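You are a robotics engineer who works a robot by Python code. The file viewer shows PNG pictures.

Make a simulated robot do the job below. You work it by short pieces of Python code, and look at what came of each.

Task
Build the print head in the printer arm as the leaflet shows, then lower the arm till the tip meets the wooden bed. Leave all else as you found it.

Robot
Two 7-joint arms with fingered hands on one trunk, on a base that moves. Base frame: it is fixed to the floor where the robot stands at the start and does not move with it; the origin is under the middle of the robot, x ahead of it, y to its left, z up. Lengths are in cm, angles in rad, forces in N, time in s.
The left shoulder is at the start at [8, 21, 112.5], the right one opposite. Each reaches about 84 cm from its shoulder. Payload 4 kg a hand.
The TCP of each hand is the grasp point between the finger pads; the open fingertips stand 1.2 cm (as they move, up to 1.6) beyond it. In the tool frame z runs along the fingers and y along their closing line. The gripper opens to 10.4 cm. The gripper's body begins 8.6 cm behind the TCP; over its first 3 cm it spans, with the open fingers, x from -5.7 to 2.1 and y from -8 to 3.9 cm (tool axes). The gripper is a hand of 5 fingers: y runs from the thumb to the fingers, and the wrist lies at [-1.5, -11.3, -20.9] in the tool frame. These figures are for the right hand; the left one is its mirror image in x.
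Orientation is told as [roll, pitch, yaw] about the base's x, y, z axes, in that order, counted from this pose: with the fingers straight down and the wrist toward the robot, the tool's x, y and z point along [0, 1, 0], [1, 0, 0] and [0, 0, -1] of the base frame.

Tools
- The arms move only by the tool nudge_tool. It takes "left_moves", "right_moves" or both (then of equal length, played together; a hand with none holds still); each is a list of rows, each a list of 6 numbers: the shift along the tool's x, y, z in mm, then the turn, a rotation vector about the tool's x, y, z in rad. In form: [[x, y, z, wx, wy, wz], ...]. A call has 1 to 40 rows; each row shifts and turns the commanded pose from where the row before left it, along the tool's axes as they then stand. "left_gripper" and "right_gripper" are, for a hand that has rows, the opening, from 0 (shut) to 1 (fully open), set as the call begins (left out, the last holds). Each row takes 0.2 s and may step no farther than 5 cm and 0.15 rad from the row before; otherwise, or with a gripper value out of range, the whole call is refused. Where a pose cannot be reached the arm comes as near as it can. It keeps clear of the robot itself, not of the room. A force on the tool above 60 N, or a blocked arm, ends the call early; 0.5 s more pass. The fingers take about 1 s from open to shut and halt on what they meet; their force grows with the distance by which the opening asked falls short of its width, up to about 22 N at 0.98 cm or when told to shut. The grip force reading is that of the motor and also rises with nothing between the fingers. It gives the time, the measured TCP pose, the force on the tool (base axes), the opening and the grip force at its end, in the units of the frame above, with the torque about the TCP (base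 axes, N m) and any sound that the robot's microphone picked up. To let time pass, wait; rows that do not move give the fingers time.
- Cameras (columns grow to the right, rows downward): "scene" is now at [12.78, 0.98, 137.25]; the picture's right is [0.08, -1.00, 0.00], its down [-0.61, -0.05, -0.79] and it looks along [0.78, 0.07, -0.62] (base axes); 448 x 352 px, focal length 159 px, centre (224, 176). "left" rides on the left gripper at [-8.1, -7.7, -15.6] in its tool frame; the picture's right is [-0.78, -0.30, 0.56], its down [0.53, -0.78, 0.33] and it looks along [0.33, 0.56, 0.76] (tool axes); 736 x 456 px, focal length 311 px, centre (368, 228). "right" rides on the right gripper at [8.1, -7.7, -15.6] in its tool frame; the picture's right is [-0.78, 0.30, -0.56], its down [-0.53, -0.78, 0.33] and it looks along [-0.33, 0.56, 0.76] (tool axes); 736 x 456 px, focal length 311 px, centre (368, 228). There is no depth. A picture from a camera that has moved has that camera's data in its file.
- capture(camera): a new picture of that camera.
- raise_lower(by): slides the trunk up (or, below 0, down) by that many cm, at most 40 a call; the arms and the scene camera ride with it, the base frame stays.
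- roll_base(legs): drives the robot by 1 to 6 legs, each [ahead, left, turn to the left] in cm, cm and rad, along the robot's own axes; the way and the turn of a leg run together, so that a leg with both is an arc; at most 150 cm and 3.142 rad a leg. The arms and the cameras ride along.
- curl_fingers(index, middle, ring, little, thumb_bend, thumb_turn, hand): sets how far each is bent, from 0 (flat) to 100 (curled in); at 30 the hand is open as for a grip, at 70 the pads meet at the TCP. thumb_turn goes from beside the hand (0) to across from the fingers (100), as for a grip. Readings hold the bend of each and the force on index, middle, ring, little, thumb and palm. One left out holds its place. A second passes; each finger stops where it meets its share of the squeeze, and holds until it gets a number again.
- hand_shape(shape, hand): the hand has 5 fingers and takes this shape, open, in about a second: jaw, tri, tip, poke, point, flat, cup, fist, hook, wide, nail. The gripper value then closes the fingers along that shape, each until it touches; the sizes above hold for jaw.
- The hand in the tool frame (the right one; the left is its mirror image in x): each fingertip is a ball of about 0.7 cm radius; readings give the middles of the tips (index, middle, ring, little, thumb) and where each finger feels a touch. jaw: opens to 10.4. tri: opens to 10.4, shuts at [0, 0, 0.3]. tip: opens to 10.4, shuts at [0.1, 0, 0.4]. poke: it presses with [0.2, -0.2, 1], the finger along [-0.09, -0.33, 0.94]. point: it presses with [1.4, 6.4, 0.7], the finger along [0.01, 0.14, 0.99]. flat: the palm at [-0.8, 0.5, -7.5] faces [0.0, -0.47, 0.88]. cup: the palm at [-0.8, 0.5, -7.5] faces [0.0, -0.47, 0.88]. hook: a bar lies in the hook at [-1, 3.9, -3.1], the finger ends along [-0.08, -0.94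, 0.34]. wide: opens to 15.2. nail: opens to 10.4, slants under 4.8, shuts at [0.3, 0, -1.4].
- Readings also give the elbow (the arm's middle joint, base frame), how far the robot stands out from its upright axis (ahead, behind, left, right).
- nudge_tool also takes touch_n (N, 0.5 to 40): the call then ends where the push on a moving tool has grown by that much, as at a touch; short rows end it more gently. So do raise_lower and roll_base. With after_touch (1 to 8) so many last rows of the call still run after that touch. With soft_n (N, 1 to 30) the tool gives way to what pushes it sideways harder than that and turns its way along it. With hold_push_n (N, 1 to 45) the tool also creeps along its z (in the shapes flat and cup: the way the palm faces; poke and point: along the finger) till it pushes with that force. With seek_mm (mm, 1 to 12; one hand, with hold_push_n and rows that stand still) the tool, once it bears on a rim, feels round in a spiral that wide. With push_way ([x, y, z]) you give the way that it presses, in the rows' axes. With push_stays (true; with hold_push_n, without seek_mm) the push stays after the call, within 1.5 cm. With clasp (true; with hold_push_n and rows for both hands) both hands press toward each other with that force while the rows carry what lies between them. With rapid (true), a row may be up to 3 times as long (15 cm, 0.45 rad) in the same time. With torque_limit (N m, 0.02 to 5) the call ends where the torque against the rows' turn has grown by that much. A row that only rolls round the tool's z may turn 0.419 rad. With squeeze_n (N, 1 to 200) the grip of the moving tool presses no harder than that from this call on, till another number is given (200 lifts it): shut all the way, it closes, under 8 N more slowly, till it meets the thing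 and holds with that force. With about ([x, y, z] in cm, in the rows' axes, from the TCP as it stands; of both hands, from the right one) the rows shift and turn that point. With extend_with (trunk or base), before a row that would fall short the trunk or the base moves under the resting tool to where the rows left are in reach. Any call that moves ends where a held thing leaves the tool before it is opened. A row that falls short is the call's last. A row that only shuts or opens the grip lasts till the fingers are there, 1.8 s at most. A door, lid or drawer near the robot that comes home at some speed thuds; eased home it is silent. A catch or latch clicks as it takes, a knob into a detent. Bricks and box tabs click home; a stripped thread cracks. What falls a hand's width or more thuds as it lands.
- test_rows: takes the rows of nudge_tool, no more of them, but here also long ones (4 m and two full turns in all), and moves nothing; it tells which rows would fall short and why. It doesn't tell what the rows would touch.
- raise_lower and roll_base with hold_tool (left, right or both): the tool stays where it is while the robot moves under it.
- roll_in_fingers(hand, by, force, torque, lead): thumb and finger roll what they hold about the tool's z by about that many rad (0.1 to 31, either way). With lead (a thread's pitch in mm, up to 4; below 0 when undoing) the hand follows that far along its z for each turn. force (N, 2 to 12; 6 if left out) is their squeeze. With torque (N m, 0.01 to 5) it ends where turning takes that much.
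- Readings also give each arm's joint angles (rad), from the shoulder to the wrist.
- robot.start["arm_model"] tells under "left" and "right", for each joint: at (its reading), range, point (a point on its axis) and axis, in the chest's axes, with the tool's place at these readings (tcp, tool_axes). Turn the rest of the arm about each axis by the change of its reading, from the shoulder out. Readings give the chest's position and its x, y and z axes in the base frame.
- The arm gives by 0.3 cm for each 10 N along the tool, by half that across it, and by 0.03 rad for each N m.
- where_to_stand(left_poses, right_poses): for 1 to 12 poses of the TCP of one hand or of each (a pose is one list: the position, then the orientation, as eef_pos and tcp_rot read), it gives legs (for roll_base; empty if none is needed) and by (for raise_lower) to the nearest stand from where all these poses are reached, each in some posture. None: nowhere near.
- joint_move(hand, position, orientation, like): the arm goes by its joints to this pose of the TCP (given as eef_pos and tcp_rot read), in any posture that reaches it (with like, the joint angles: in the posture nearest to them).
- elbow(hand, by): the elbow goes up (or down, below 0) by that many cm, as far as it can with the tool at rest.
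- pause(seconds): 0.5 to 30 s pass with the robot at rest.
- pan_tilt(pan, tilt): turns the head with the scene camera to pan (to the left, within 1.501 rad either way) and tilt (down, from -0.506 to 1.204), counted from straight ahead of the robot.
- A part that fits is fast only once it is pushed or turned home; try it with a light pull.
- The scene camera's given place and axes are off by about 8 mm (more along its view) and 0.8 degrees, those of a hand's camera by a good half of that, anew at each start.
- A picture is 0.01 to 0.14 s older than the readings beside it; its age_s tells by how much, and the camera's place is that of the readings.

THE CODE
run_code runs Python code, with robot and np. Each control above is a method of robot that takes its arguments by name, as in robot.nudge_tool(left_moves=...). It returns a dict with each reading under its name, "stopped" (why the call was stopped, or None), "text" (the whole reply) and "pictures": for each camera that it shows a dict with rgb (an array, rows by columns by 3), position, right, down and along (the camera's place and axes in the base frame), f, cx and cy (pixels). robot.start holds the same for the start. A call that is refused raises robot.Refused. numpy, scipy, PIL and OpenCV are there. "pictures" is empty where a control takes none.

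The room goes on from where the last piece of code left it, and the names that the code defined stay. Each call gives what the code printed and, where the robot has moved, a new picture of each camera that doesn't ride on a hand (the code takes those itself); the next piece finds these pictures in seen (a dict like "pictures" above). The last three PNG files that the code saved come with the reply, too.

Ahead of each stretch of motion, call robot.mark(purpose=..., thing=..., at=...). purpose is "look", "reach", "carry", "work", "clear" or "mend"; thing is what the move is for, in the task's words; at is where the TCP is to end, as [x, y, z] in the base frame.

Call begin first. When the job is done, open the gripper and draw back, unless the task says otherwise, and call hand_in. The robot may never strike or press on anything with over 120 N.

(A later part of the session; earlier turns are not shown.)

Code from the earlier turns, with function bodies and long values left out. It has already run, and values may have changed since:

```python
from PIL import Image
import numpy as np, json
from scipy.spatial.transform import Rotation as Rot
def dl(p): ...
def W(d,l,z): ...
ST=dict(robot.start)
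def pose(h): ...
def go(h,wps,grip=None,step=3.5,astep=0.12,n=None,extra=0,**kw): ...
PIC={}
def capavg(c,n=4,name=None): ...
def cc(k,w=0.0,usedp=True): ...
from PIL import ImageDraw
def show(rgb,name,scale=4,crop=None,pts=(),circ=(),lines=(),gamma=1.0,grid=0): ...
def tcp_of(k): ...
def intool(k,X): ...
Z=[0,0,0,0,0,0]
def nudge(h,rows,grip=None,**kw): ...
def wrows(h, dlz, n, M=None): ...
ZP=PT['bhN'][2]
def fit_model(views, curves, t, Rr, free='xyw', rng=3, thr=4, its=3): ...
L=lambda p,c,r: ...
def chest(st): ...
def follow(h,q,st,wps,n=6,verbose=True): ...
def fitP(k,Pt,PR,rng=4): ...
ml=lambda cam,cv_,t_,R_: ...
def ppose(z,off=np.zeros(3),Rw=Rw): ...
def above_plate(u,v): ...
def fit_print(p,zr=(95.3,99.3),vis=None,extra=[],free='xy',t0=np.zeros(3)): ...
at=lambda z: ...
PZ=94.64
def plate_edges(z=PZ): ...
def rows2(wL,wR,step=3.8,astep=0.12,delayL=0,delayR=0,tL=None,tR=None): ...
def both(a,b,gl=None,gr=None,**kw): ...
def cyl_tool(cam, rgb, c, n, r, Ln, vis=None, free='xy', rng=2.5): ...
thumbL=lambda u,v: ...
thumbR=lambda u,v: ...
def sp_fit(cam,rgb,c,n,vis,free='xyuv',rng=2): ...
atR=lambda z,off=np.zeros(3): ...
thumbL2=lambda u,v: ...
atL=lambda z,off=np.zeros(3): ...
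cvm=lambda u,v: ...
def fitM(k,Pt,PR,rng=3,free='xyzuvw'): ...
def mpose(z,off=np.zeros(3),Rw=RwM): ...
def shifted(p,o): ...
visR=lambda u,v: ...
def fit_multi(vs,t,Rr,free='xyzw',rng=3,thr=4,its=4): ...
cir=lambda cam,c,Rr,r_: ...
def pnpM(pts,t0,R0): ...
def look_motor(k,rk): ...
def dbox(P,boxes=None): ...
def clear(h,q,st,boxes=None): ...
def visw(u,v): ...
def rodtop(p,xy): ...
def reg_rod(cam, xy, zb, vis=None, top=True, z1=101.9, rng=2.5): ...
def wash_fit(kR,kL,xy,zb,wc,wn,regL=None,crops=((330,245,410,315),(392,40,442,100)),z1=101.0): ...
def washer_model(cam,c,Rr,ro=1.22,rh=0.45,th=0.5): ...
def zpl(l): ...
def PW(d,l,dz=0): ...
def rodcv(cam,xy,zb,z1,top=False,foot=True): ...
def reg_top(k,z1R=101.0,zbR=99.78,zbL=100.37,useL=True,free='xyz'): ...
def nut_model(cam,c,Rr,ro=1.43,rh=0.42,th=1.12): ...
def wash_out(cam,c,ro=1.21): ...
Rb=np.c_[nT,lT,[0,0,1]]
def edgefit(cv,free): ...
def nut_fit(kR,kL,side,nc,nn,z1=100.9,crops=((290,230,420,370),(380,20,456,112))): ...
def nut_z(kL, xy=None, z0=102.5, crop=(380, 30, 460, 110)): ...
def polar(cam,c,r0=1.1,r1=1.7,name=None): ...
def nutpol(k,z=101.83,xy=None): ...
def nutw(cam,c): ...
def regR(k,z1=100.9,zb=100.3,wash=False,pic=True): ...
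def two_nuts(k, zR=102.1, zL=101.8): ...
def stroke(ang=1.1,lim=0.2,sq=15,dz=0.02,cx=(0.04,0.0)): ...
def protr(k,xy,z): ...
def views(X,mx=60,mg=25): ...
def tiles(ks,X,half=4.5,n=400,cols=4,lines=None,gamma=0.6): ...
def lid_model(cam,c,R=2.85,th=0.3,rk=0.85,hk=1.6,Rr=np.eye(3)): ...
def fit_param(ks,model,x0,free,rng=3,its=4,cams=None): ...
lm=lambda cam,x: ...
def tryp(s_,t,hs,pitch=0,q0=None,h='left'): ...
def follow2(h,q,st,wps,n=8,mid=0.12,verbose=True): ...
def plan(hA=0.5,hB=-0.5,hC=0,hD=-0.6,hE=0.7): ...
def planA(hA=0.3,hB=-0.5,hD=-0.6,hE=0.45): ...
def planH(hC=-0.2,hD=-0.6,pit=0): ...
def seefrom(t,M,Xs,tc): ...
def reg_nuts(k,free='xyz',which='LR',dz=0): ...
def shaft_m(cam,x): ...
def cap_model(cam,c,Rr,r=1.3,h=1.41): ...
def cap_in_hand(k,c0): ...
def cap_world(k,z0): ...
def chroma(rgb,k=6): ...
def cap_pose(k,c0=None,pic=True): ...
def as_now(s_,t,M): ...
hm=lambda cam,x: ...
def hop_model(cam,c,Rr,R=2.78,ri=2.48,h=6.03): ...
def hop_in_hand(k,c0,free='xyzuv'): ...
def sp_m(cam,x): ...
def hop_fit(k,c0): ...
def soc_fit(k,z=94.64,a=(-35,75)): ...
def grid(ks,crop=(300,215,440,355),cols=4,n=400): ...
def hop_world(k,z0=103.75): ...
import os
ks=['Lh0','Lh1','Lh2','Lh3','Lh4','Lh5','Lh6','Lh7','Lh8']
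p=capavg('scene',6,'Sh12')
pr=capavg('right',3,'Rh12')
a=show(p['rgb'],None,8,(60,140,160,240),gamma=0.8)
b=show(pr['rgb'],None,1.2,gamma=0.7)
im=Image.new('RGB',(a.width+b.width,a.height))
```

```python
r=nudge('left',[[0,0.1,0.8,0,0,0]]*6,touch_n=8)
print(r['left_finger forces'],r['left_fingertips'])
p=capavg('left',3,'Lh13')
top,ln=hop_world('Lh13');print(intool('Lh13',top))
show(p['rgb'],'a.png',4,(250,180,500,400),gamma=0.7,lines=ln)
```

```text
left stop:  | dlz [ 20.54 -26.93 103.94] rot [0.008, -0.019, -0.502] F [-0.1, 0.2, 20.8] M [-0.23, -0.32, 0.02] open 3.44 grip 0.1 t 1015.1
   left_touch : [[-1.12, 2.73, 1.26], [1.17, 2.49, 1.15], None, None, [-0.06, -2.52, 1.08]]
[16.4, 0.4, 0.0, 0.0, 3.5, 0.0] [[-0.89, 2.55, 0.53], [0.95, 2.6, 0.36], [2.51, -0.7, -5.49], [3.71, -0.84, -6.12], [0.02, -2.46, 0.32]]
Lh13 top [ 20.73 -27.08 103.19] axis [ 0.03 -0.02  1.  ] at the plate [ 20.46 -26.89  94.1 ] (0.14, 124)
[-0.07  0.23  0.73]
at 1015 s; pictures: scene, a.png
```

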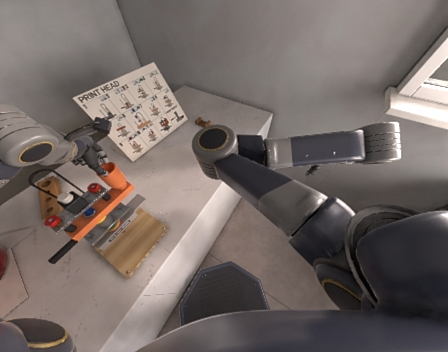

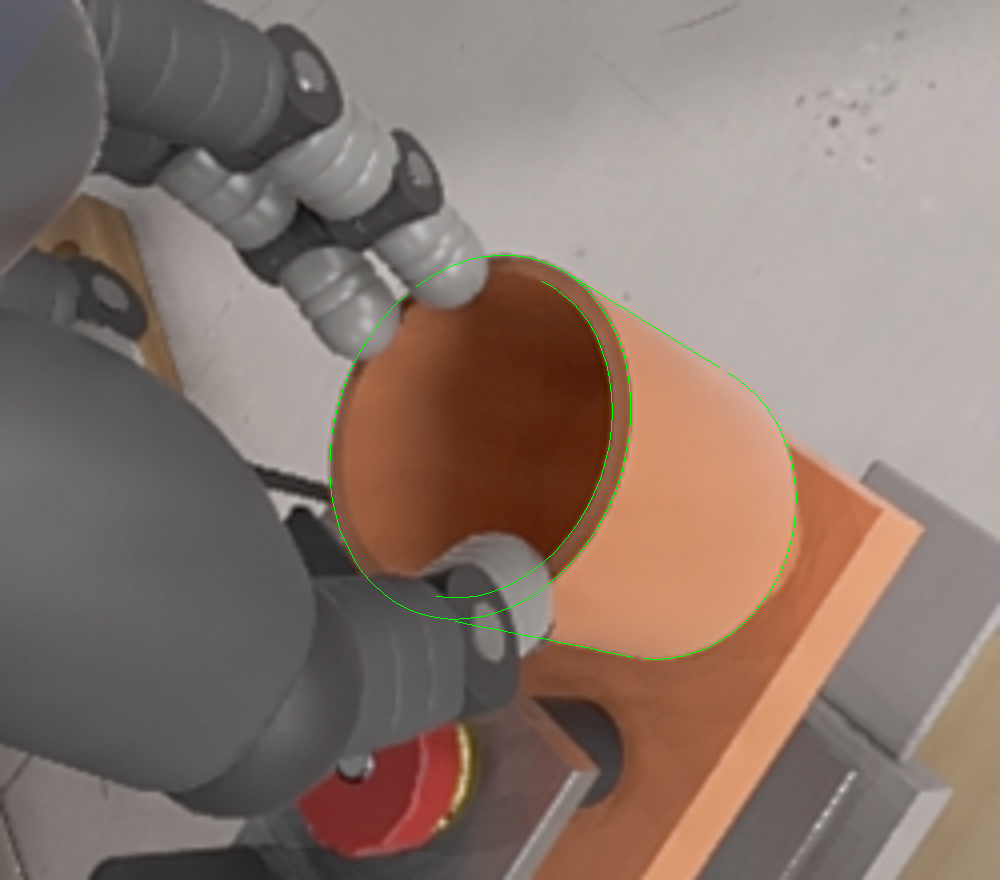

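```python
for k in ['Lh6','Lh8']:
    tp,_=hop_world(k);print(intool(k,tp))
print('ZP',ZP,'PZ',PZ)
for k in ['Lh9','Lh12','Lh13']:
    try: o=reg_nuts(k);print(k,o[0],o[1])
    except Exception as e: print(k,'ERR',e)
r=nudge('left',[[0,0,-7,0,0,0],[0,0,-7,0,0,0]])
p=capavg('left',3,'Lh14')
top,ln=hop_world('Lh14');print(intool('Lh14',top))
show(p['rgb'],'a.png',4,(250,180,500,400),gamma=0.7,lines=ln)
```

```text
Lh6 top [ 20.57 -26.81 103.83] axis [ 0.01 -0.02  1.  ] at the plate [ 20.45 -26.64  94.73] (0.28, 82)
[ 0.12  0.12 -1.26]
Lh8 top [ 20.51 -26.8  103.75] axis [0.   0.01 1.  ] at the plate [ 20.49 -26.88  94.65] (0.13, 100)
[ 0.51 -0.06 -2.41]
ZP 70.98742731260482 PZ 94.64
Lh9 [ 0.52  0.88 -1.19] (0.27, 37, [0.063, 0.098, 0.144])
Lh12 [-0.47 -1.02  1.42] (0.24, 43, [0.026, 0.059, 0.083])
Lh13 [ 0.26  0.63 -0.56] (0.31, 31, [0.059, 0.125, 0.152])
left stop:  | dlz [ 20.52 -26.81 104.18] rot [0.015, 0.004, -0.503] F [-0.6, -0.5, 0.3] M [0.01, -0.01, -0.01] open 3.52 grip 0.1 t 1016.1
Lh14 top [ 20.47 -26.82 103.09] axis [0.   0.01 1.  ] at the plate [ 20.45 -26.87  93.99] (0.13, 129)
[-0.06 -0.09  1.05]
at 1016 s; pictures: scene, a.png
```

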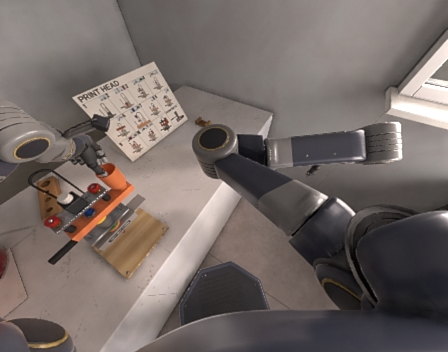

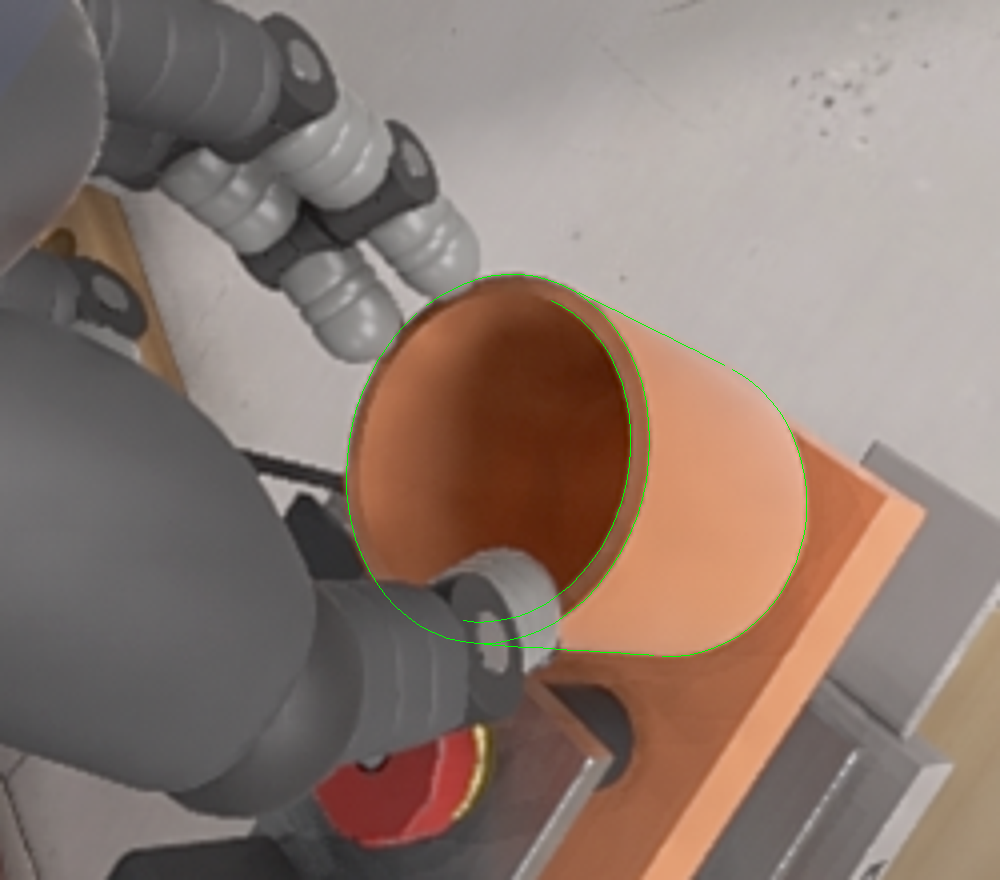

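```python
robot.mark(purpose='work',thing='orange hopper',at=[float(x) for x in top+[0,0,-1.2]])
r=nudge('left',[[-0.3,-0.4,-4,0,0,0],Z,Z,[0,0,13,0,0,0],[0,0,13,0,0,0]],grip=0.72)
r=nudge('left',[Z,Z],grip=0,squeeze_n=6)
print(r['left_finger forces'],r['left_fingertips'])
p=capavg('left',3,'Lh15')
top,ln=hop_world('Lh15');print(intool('Lh15',top))
show(p['rgb'],'a.png',4,(250,180,500,400),gamma=0.7,lines=ln)
```

```text
left stop:  | dlz [ 20.77 -26.7  102.04] rot [0.015, 0.005, -0.503] F [-0.2, 0.0, -0.5] M [0.03, 0.02, 0.0] open 7.43 grip 0.0 t 1017.6
left stop:  | dlz [ 20.77 -26.69 102.05] rot [0.015, 0.004, -0.503] F [0.9, -0.8, 0.7] M [-0.02, -0.06, 0.02] open 4.8 grip 5.9 t 1019.3
   left_mean force : [-0.14, 0.04, 0.19]
   left_touch : [[-0.81, 2.59, 0.37], [0.79, 2.53, 0.37], None, None, [0.06, -2.79, 0.37]]
[3.2, 2.8, 0.0, 0.0, 5.5, 0.0] [[-0.94, 2.97, 0.4], [0.95, 2.96, 0.4], [2.52, -0.68, -5.81], [3.56, -0.8, -6.5], [-0.02, -3.43, 0.23]]
Lh15 top [ 20.46 -26.76 103.19] axis [-0.    0.02  1.  ] at the plate [ 20.47 -26.92  94.09] (0.13, 124)
[-0.12 -0.13 -1.13]
at 1019 s; pictures: scene, a.png
```

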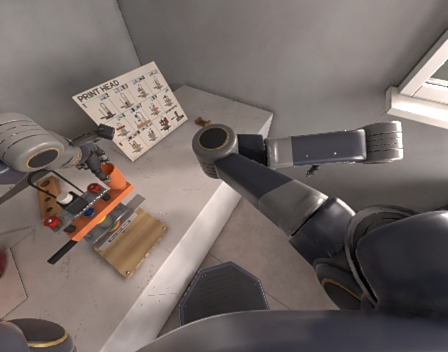

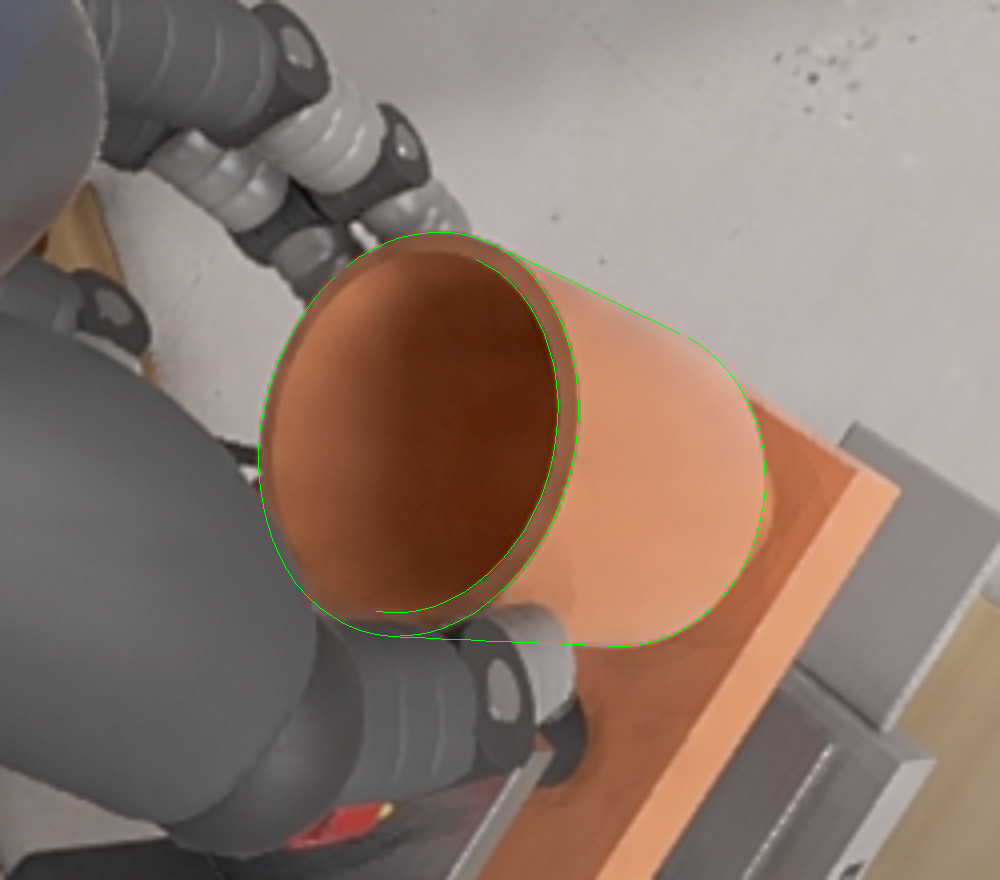

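```python
r=nudge('left',[[0,0,-1.0,0,0,0]]*5+[Z,Z],touch_n=3)
print(r['left_finger forces'],r['left_fingertips'])
p=capavg('left',3,'Lh16')
top,ln=hop_world('Lh16');print(intool('Lh16',top))
a=show(PIC['Lh15']['rgb'],None,3.5,(280,200,500,400),gamma=0.7);b=show(p['rgb'],None,3.5,(280,200,500,400),gamma=0.7)
im=Image.new('RGB',(a.width*2,a.height));im.paste(a,(0,0));im.paste(b,(a.width,0));im.save('a.png')
```

```text
left stop:  | dlz [ 20.46 -26.8  102.52] rot [0.015, 0.004, -0.503] F [0.7, 0.7, -0.9] M [0.0, -0.02, -0.02] open 4.44 grip 5.6 t 1020.8
   left_mean force : [-0.06, 0.48, -0.35]
   left_touch : [[-0.73, 2.37, 0.35], [0.97, 2.45, 0.4], None, None, [0.0, -2.87, 0.28]]
[2.5, 2.2, 0.0, 0.1, 4.9, 0.0] [[-0.86, 2.78, 0.41], [0.88, 2.75, 0.37], [2.49, -0.41, -6.6], [3.63, -0.6, -7.01], [0.03, -3.19, 0.34]]
Lh16 top [ 20.45 -26.93 103.41] axis [ 0.01 -0.02  1.  ] at the plate [ 20.35 -26.74  94.31] (0.28, 79)
[-0.15  0.02 -0.98]
at 1021 s; pictures: scene, a.png
```

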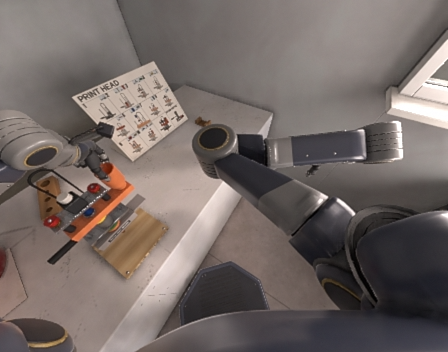

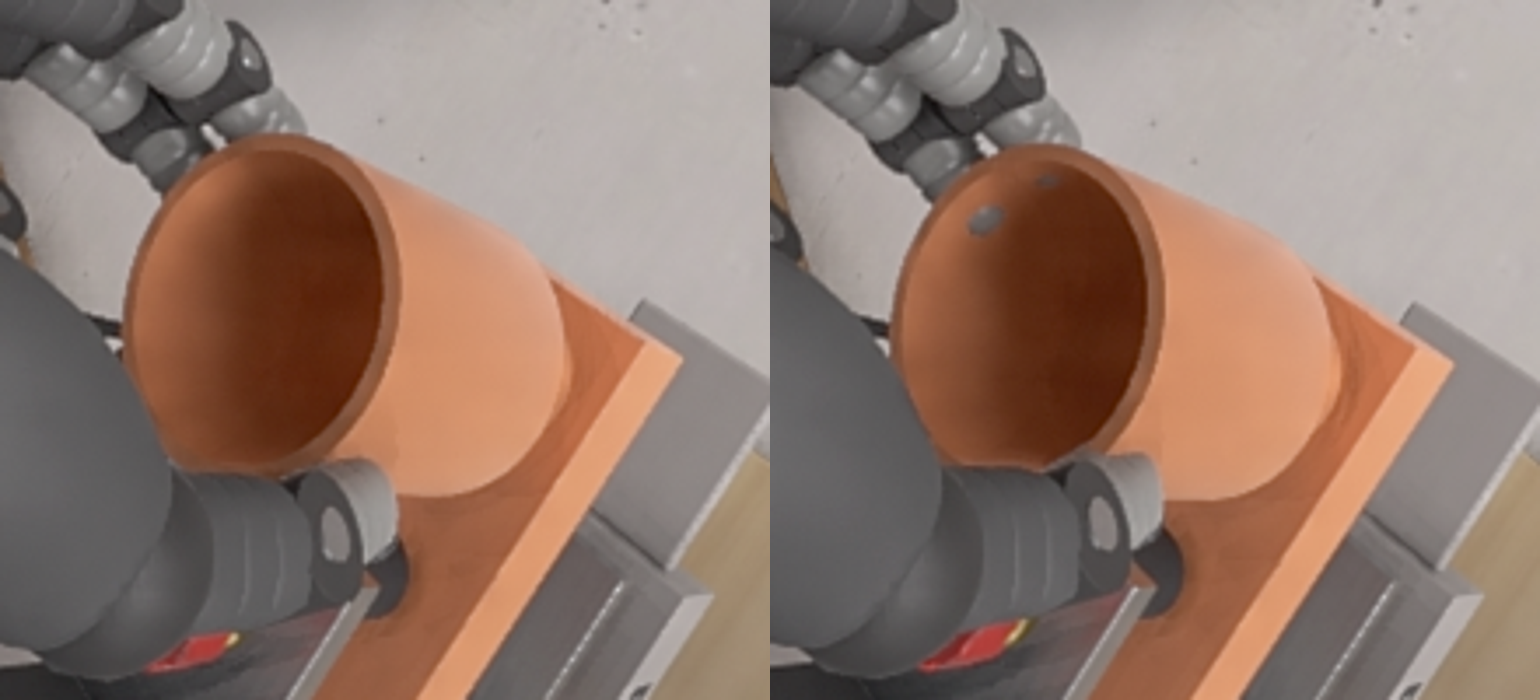

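```python
print(len(os.listdir('pics')),sorted(os.listdir('pics'))[-12:])
a=show(PIC['RA']['rgb'],None,6,(110,150,270,290),gamma=0.6)
b=show(PIC['RA']['rgb'],None,14,(245,220,305,280),gamma=0.6)
im=Image.new('RGB',(a.width+b.width,a.height));im.paste(a,(0,0));im.paste(b,(a.width,0));im.save('a.png')
X=W(20.47,-26.9,94.64)
vs=[v for v in views(X,35)];print(vs)
```

```text
2088 ['993_right.json', '993_right.png', '994_left.json', '994_left.png', '995_left.json', '995_left.png', '996_left.json', '996_left.png', '997_left.json', '997_left.png', '998_scene.json', '998_scene.png']
[(15, 'LY15', [527.0, 134.0], 55), (16, 'LY14', [527.0, 152.0], 58), (20, 'LA12', [486.0, 138.0], 45), (20, 'LC6', [528.0, 171.0], 61), (21, 'RP3', [673.0, 370.0], 11), (21, 'RP4', [676.0, 369.0], 11), (22, 'RQ4', [596.0, 369.0], 18), (22, 'RQ5', [642.0, 366.0], 13), (22, 'LC5', [533.0, 185.0], 62), (22, 'RS3', [399.0, 356.0], 50), (23, 'RH7', [547.0, 367.0], 24), (23, 'LC4', [529.0, 200.0], 65), (23, 'LS3', [600.0, 84.0], 49), (24, 'RP5', [554.0, 374.0], 24), (24, 'LA11', [591.0, 271.0], 71), (24, 'RB5', [471.0, 414.0], 39), (24, 'Rw1g', [372.0, 351.0], 57), (24, 'Rn1h', [296.0, 376.0], 68), (24, 'Lh8', [409.0, 307.0], 62), (25, 'RQ6', [499.0, 368.0], 31), (25, 'RO7', [458.0, 359.0], 25), (25, 'Rn1g', [360.0, 358.0], 57), (25, 'Rn1n', [357.0, 366.0], 58), (25, 'Lh6', [419.0, 305.0], 64), (25, 'Lh7', [411.0, 307.0], 62), (25, 'Lh15', [420.0, 304.0], 64), (25, 'Lh16', [420.0, 304.0], 64), (26, 'RP2', [488.0, 368.0], 33), (26, 'LY16', [568.0, 223.0], 71), (26, 'LC7', [549.0, 210.0], 68), (26, 'Rw1d', [356.0, 345.0], 60), (26, 'Rw1e', [365.0, 351.0], 58), (26, 'Rw1f', [364.0, 349.0], 58), (26, 'Rn1f', [358.0, 361.0], 58), (26, 'Rn1i', [336.0, 371.0], 61), (26, 'Rn1j', [376.0, 301.0], 53), (26, 'Rn1l',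 [372.0, 307.0], 54), (26, 'Rn1m', [372.0, 291.0], 53), (26, 'Rn1o', [378.0, 311.0], 53), (26, 'Lh13', [428.0, 311.0], 65), (27, 'RB4', [432.0, 409.0], 45), (27, 'Rw1h', [351.0, 349.0], 60), (27, 'Rn1d', [346.0, 364.0], 60), (27, 'Rn1e', [347.0, 363.0], 60), (27, 'Rn1k', [376.0, 304.0], 54), (27, 'Lh11', [431.0, 309.0], 65), (27, 'Lh12', [430.0, 312.0], 65), (27, 'Lh14', [429.0, 308.0], 65), (28, 'RH8', [451.0, 363.0], 38), (28, 'LA13', [529.0, 209.0], 59), (28, 'Lc7', [522.0, 211.0], 63), (28, 'Lc8', [521.0, 211.0], 63), (28, 'Lc10', [517.0, 210.0], 62), (28, 'Lc11', [518.0, 209.0], 62), (28, 'Lc12', [520.0, 211.0], 63), (28, 'Lc13', [521.0, 209.0], 63), (28, 'Lh5', [432.0, 312.0], 66), (28, 'Lh9', [427.0, 313.0], 65), (28, 'Lh10', [434.0, 310.0], 66), (29, 'RO5', [378.0, 350.0], 39), (29, 'RO6', [379.0, 349.0], 39), (29, 'RS2', [343.0, 359.0], 59), (29, 'LS2', [597.0, 160.0], 59), (29, 'Lc5', [520.0, 209.0], 65), (29, 'Lc6', [524.0, 216.0], 64), (29, 'Lc9', [520.0, 215.0], 63), (29, 'Lc14', [518.0, 207.0], 65), (29, 'Lh4', [435.0, 315.0], 67), (30, 'Lc4', [522.0, 216.0], 66), (31, 'RP1', [471.0, 193.0], 31), (31, 'RH6', [392.0, 361.0], 47), (31, 'RO4', [358.0, 346.0], 44), (31, 'RO8', [344.0, 349.0], 44), (31, 'RB6', [382.0, 399.0], 53), (31, 'Rn1p', [345.0, 317.0], 59), (32, 'Lc15', [526.0, 220.0], 68), (33, 'RH5', [373.0, 361.0], 51), (33, 'Rn2l', [472.0, 401.0], 40)]
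at 1021 s; pictures: a.png
```

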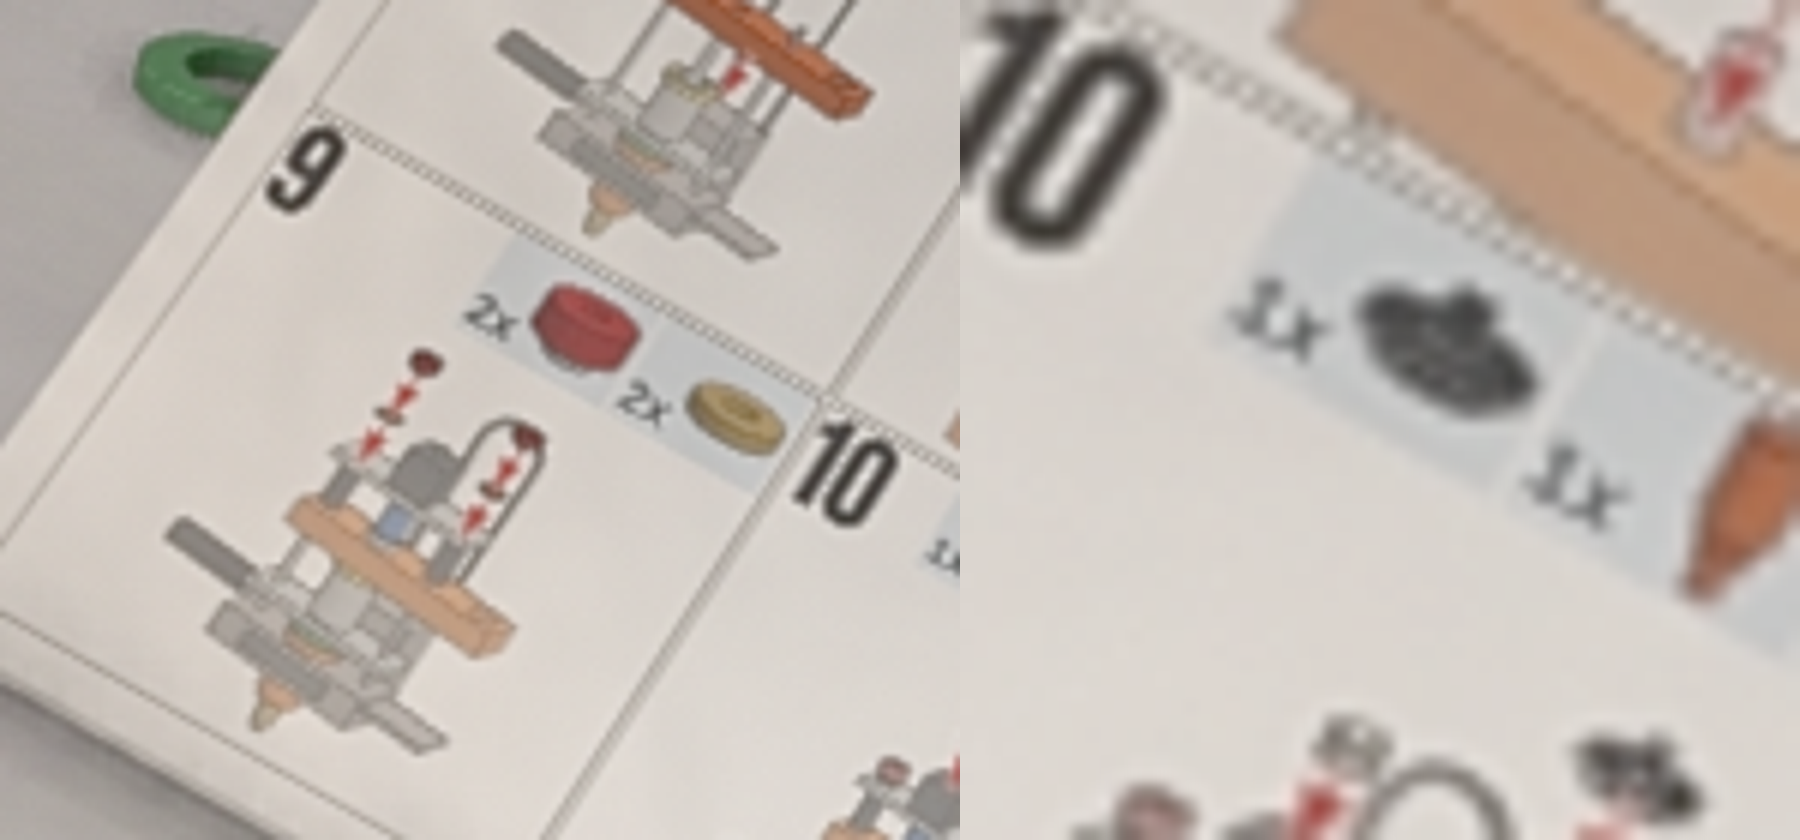

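```python
tiles(['LC6','LC5','RS3','LC4','RB5','Rw1g','Rn1h','RO7','LC7','Lc7','Lh4','Lh5'],X,half=3.5).save('a.png')
import glob,re
fs=sorted(glob.glob('pics/*scene.png'),key=lambda f:int(re.findall(r'\d+',f)[0]))[-20:];print(fs)
im=Image.new('RGB',(448*5,352*4))
for i,f in enumerate(fs):
    a=Image.open(f).convert('RGB');ImageDraw.Draw(a).text((3,3),f,fill='yellow');im.paste(a,(448*(i%5),352*(i//5)))
im.resize((1792,1126)).save('b.png')
```

```text
['pics/1364_scene.png', 'pics/1370_scene.png', 'pics/1376_scene.png', 'pics/1382_scene.png', 'pics/1386_scene.png', 'pics/1387_scene.png', 'pics/1388_scene.png', 'pics/1393_scene.png', 'pics/1398_scene.png', 'pics/1403_scene.png', 'pics/1404_scene.png', 'pics/1405_scene.png', 'pics/1406_scene.png', 'pics/1407_scene.png', 'pics/1408_scene.png', 'pics/1409_scene.png', 'pics/1417_scene.png', 'pics/1422_scene.png', 'pics/1428_scene.png', 'pics/1433_scene.png']
at 1021 s; pictures: a.png, b.png
```

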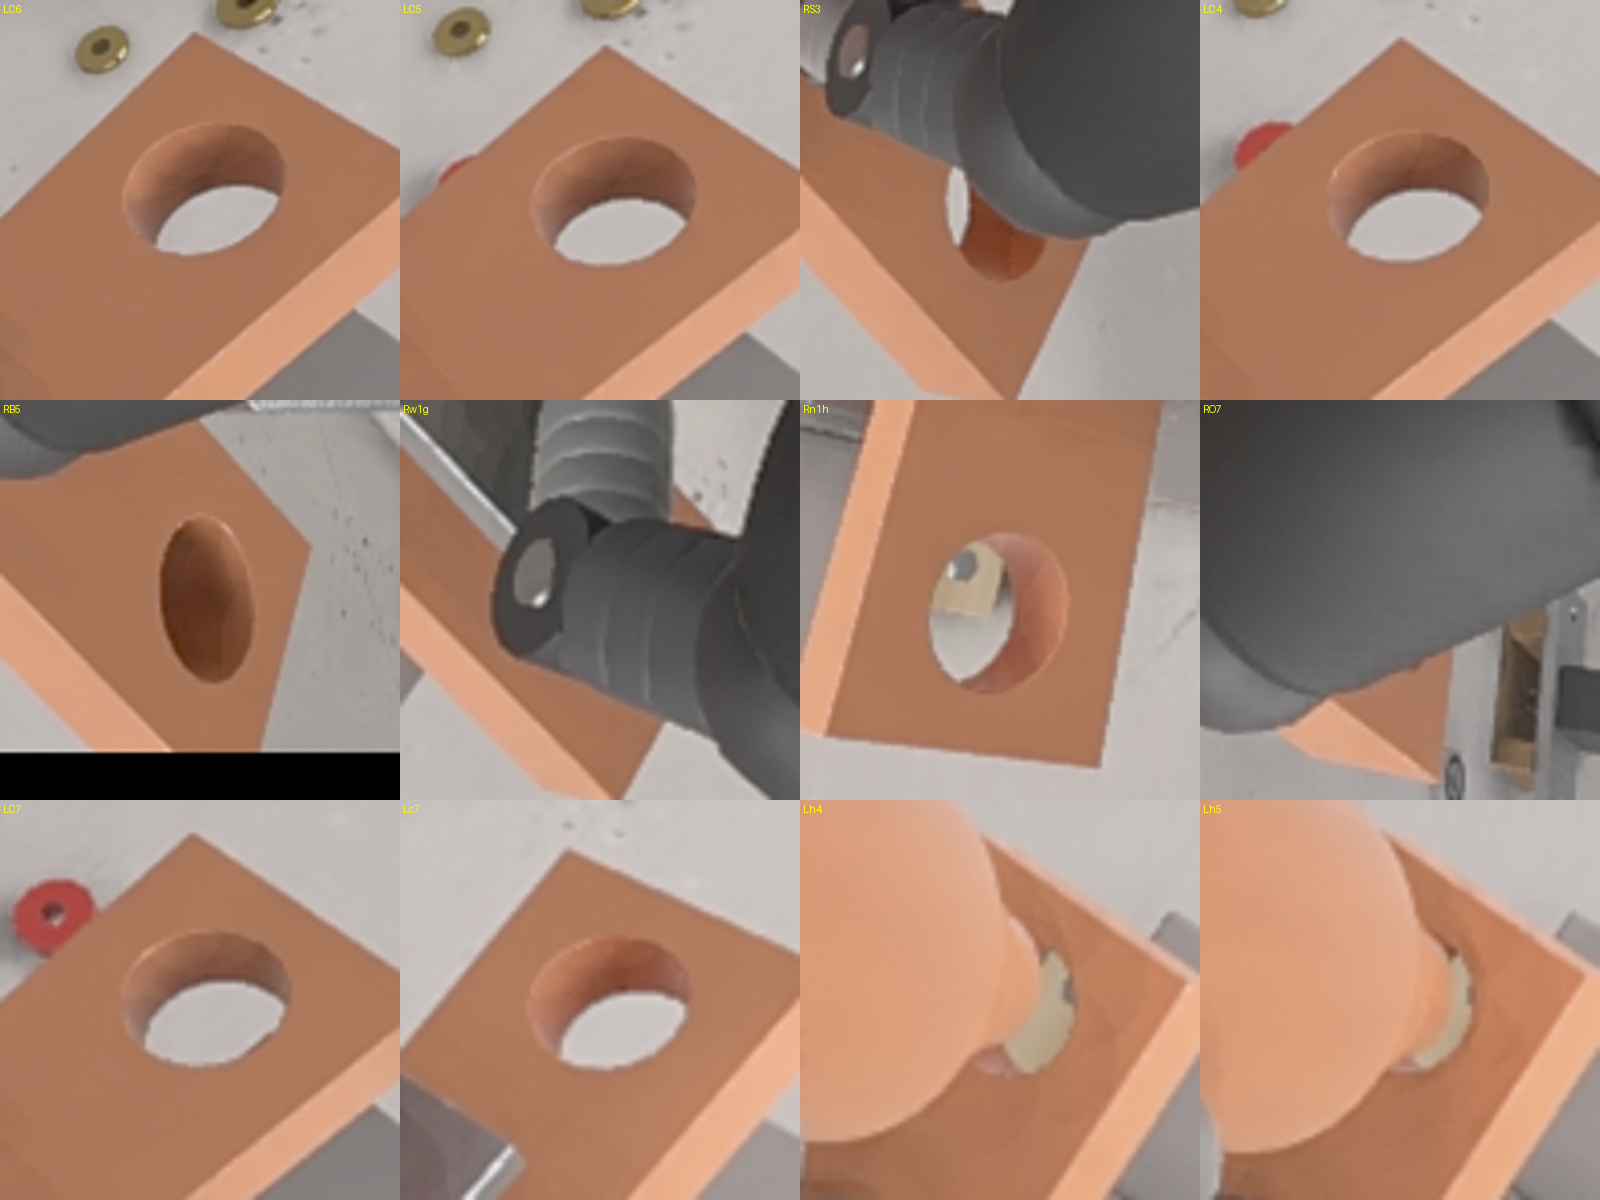

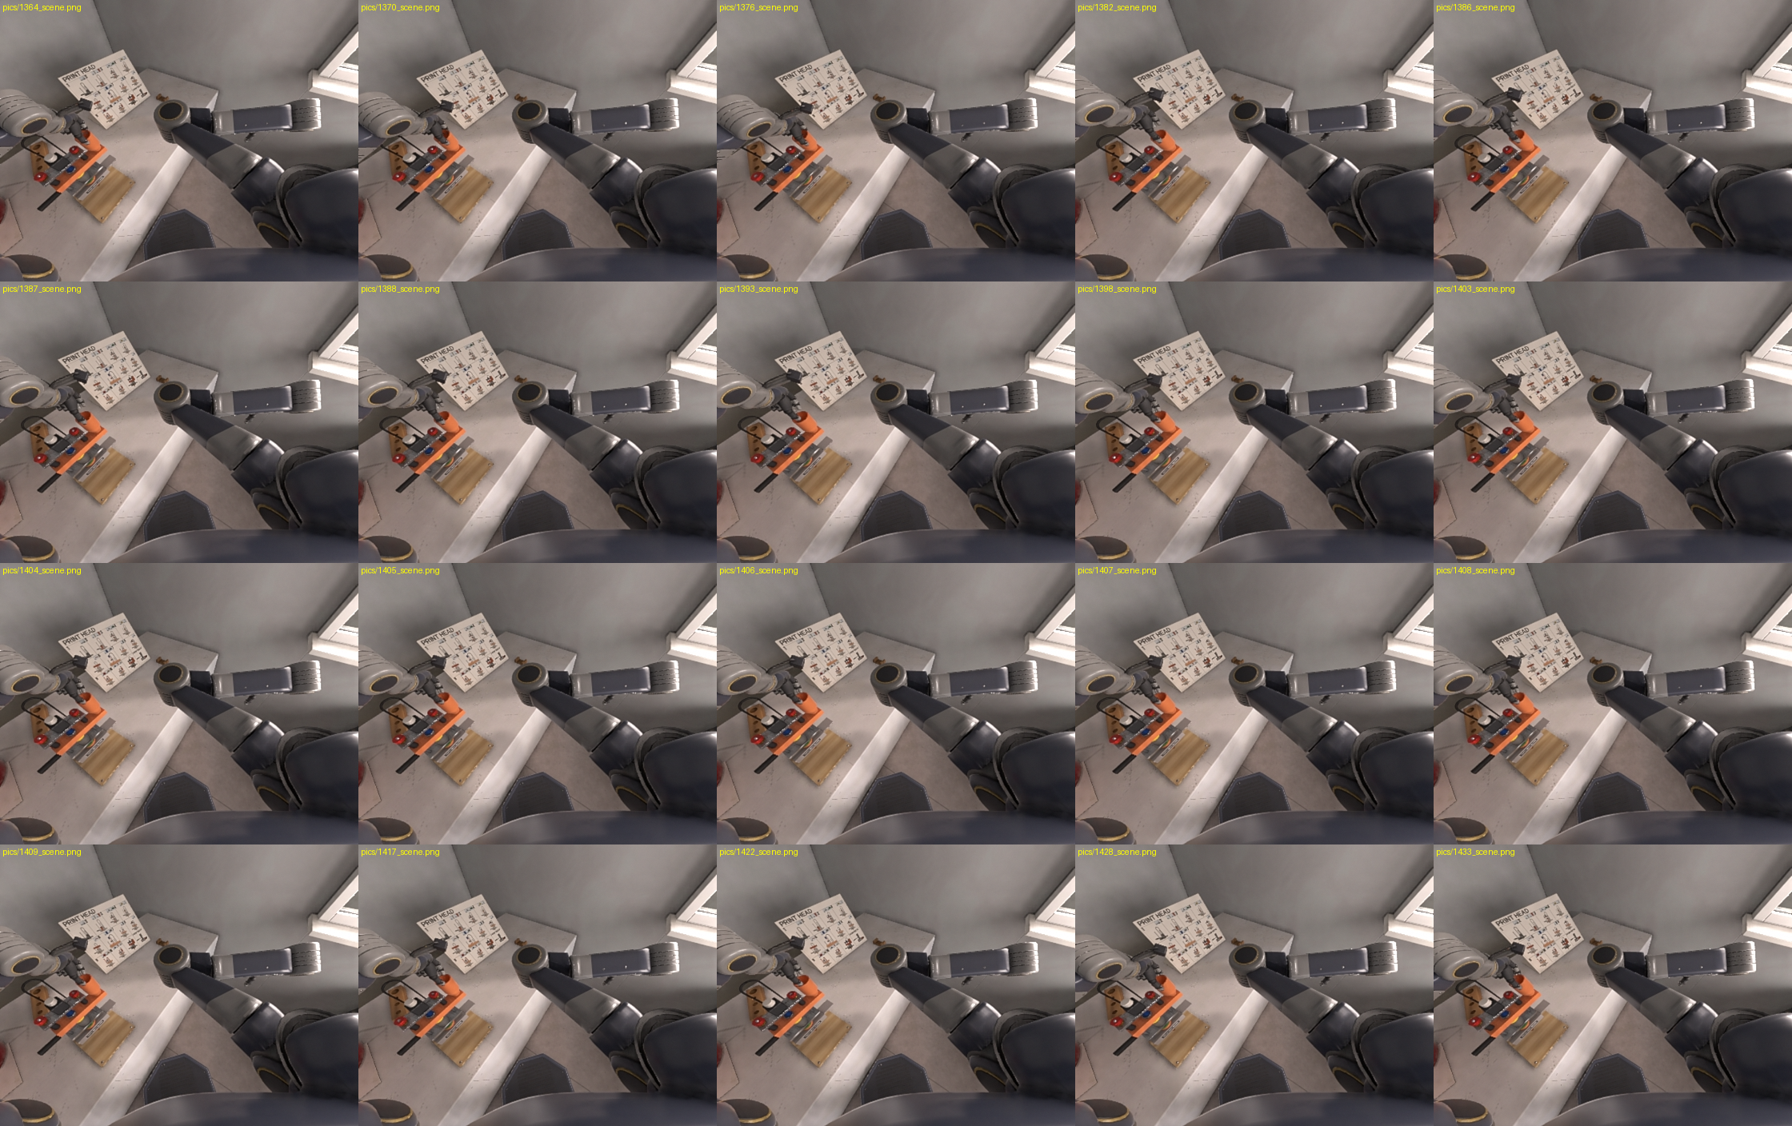

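```python
t,M=pose('left')
robot.mark(purpose='work',thing='orange hopper',at=[float(x) for x in t+[0,0,2.4]])
r=nudge('left',wrows('left',[0,0,2.4],4)+[Z])
print(r['left_finger forces'],r['left_fingertips'])
p=capavg('left',3,'Lh17')
top,ln=hop_world('Lh17',z0=105.8);print(intool('Lh17',top))
ps=capavg('scene',6,'Sh17')
a=show(p['rgb'],None,3.5,(280,200,500,400),gamma=0.7);b=show(ps['rgb'],None,10,(80,140,150,210),gamma=0.8)
im=Image.new('RGB',(a.width*2,a.height));im.paste(a,(0,0));im.paste(b,(a.width,0));im.save('a.png')
```

```text
left stop:  | dlz [ 20.59 -26.82 104.78] rot [0.017, 0.004, -0.503] F [-0.4, -0.6, -0.6] M [0.04, -0.01, 0.0] open 4.44 grip 5.3 t 1022.2
   left_touch : [[-0.68, 2.34, 0.42], [0.87, 2.54, 0.4], None, None, [0.04, -2.93, 0.31]]
[2.5, 2.2, 0.0, 0.1, 4.8, 0.0] [[-0.86, 2.78, 0.41], [0.88, 2.75, 0.37], [2.49, -0.41, -6.6], [3.63, -0.6, -7.01], [0.03, -3.19, 0.34]]
Lh17 top [ 20.35 -26.78 105.95] axis [-0.    0.03  1.  ] at the plate [ 20.37 -27.08  96.86] (0.13, 121)
[ 0.05 -0.21 -1.06]
at 1022 s; pictures: scene, a.png
```

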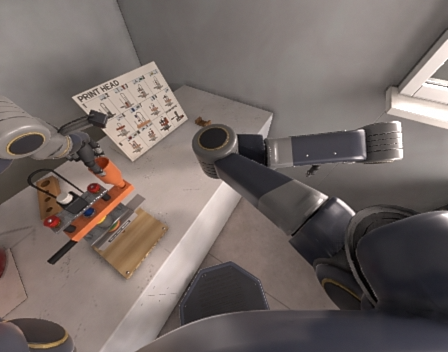

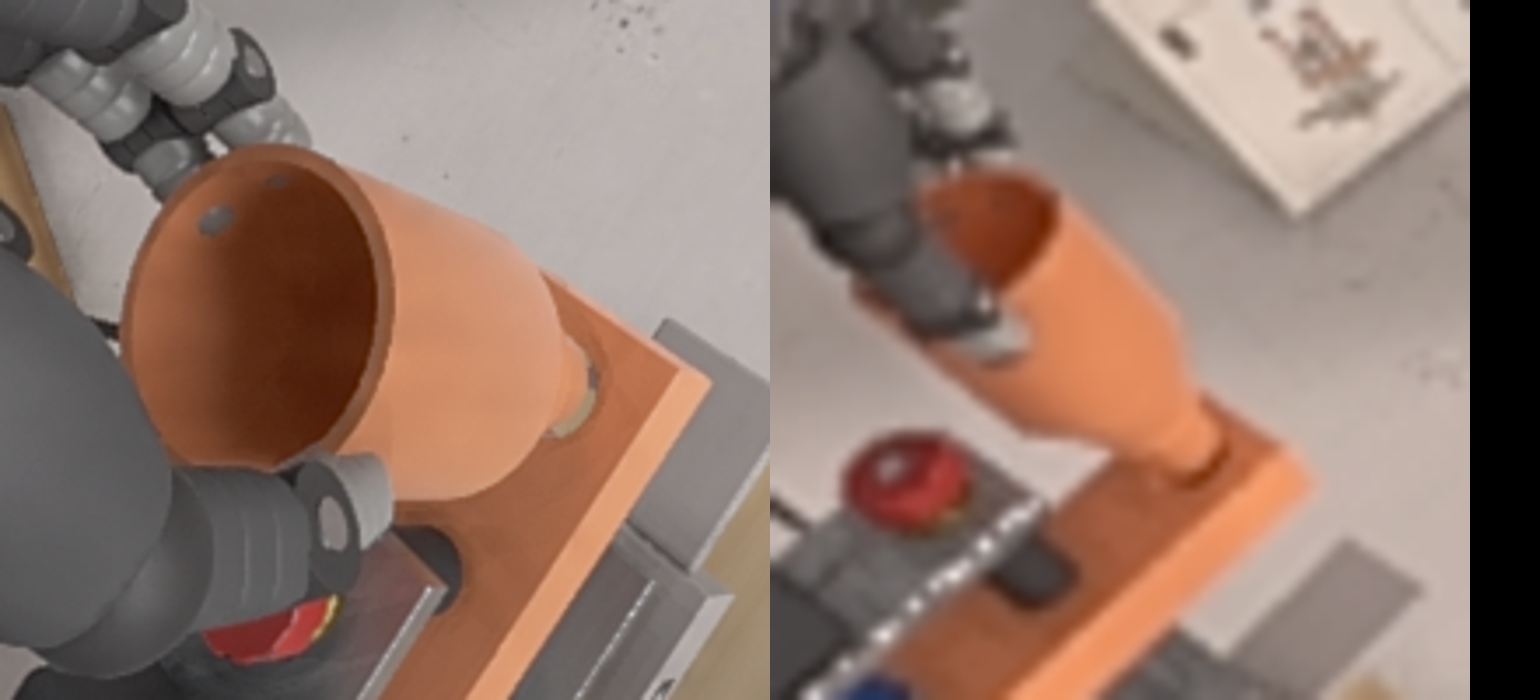

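```python
cam=cc('Lh17',0.3);c0=W(20.35,-26.78,105.95)
res=fit_model([(cam,cam['rgb'],None)],hop_model(cam,c0,np.eye(3)),c0,np.eye(3),free='xyzuv',rng=3,its=6)
tt,MM=tcp_of('Lh17');hT=MM.T@(res[0]-tt);aT=MM.T@res[1][:,2];print(hT.round(2),aT.round(3))
t,M=pose('left')
a_now=M@aT;rv=np.cross(a_now,[0,0,1]);M1=Rot.from_rotvec(rv).as_matrix()@M
off=t-tt;print('reading - adjusted',(off@Rb).round(2))
topT=W(20.46,-26.9,105.55)
t1=topT-M1@hT+off*[0.5,0.5,0]
print(dl(t),dl(t1),rv@Rb)
robot.mark(purpose='carry',thing='orange hopper',at=[float(x) for x in t1-[0,0,2.45]])
r=go('left',[(t1,M1)],n=2)
p=capavg('left',3,'Lh18')
top,ln=hop_world('Lh18',z0=105.55);print(intool('Lh18',top))
show(p['rgb'],'a.png',4,(280,200,500,400),gamma=0.7,lines=ln+[L(cc('Lh18',0.3),W(20.46,-26.9,94.0),1.45)])
```

```text
[ 0.05 -0.21 -1.05] [ 0.04 -0.02 -1.  ]
reading - adjusted [ 0.08  0.09 -0.11]
[ 20.59 -26.82 104.78] [ 20.66 -26.95 104.49] [0.03 0.   0.  ]
left stop:  | dlz [ 20.64 -27.14 104.77] rot [0.038, 0.02, -0.503] F [0.3, 0.3, -0.8] M [-0.05, 0.0, 0.0] open 4.44 grip 5.7 t 1023.1
   left_touch : [[-0.71, 2.36, 0.36], [0.93, 2.49, 0.47], None, None, [-0.03, -2.89, 0.26]]
Lh18 top [ 20.37 -26.95 105.71] axis [0.   0.01 1.  ] at the plate [ 20.35 -27.01  96.61] (0.13, 119)
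[ 0.05 -0.21 -1.06]
at 1023 s; pictures: scene, a.png
```

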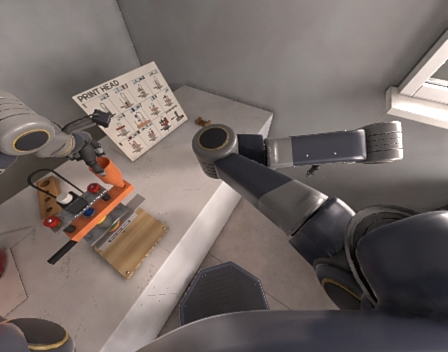

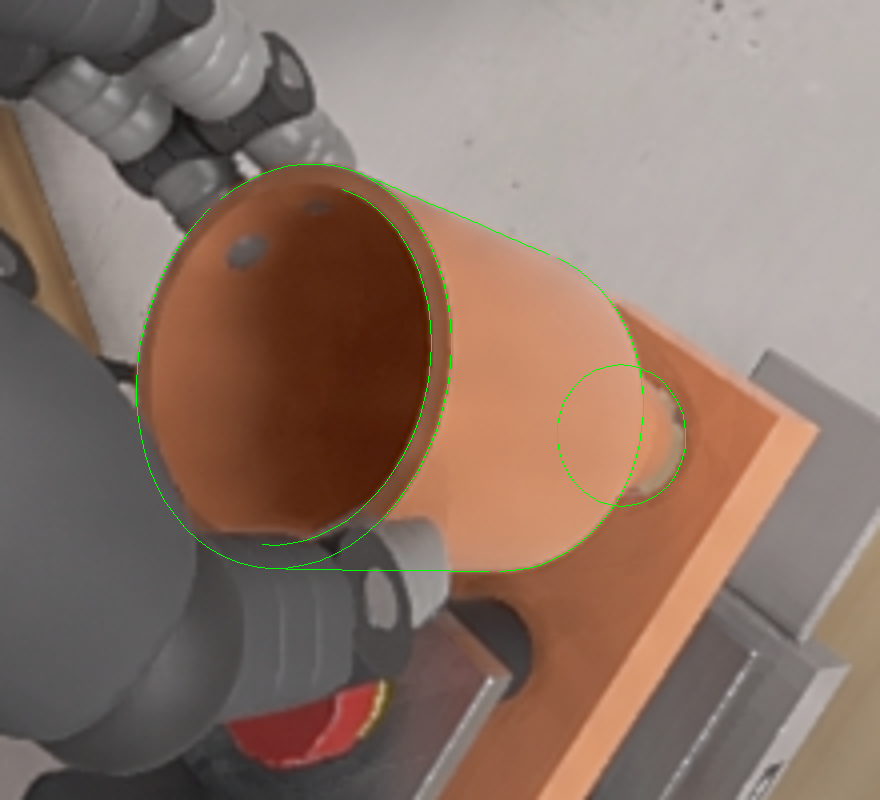

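```python
r=nudge('left',wrows('left',[0.1,0.1,-0.1],1)+wrows('left',[0,0,-2.1],6)+wrows('left',[0,0,-1.0],7),touch_n=6)
p=capavg('left',3,'Lh19')
top,ln=hop_world('Lh19',z0=103.1);print(intool('Lh19',top))
show(p['rgb'],'a.png',4,(280,200,500,400),gamma=0.7,lines=ln)
```

```text
left stop: stopped in row 14 (left hand): the force on the tool changed by as muc | dlz [ 20.54 -26.91 101.99] rot [0.04, 0.018, -0.501] F [-0.1, 0.1, 1.5] M [0.01, 0.0, 0.04] open 4.45 grip 5.7 t 1026.3
   left_touch : [[-0.71, 2.38, 0.45], [0.87, 2.4, 0.32], None, None, [-0.01, -2.93, 0.34]]
Lh19 top [ 20.46 -26.75 103.1 ] axis [0.01 0.01 1.  ] at the plate [ 20.36 -26.88  94.  ] (0.13, 120)
[ 0.09 -0.21 -1.09]
at 1026 s; pictures: scene, a.png
```

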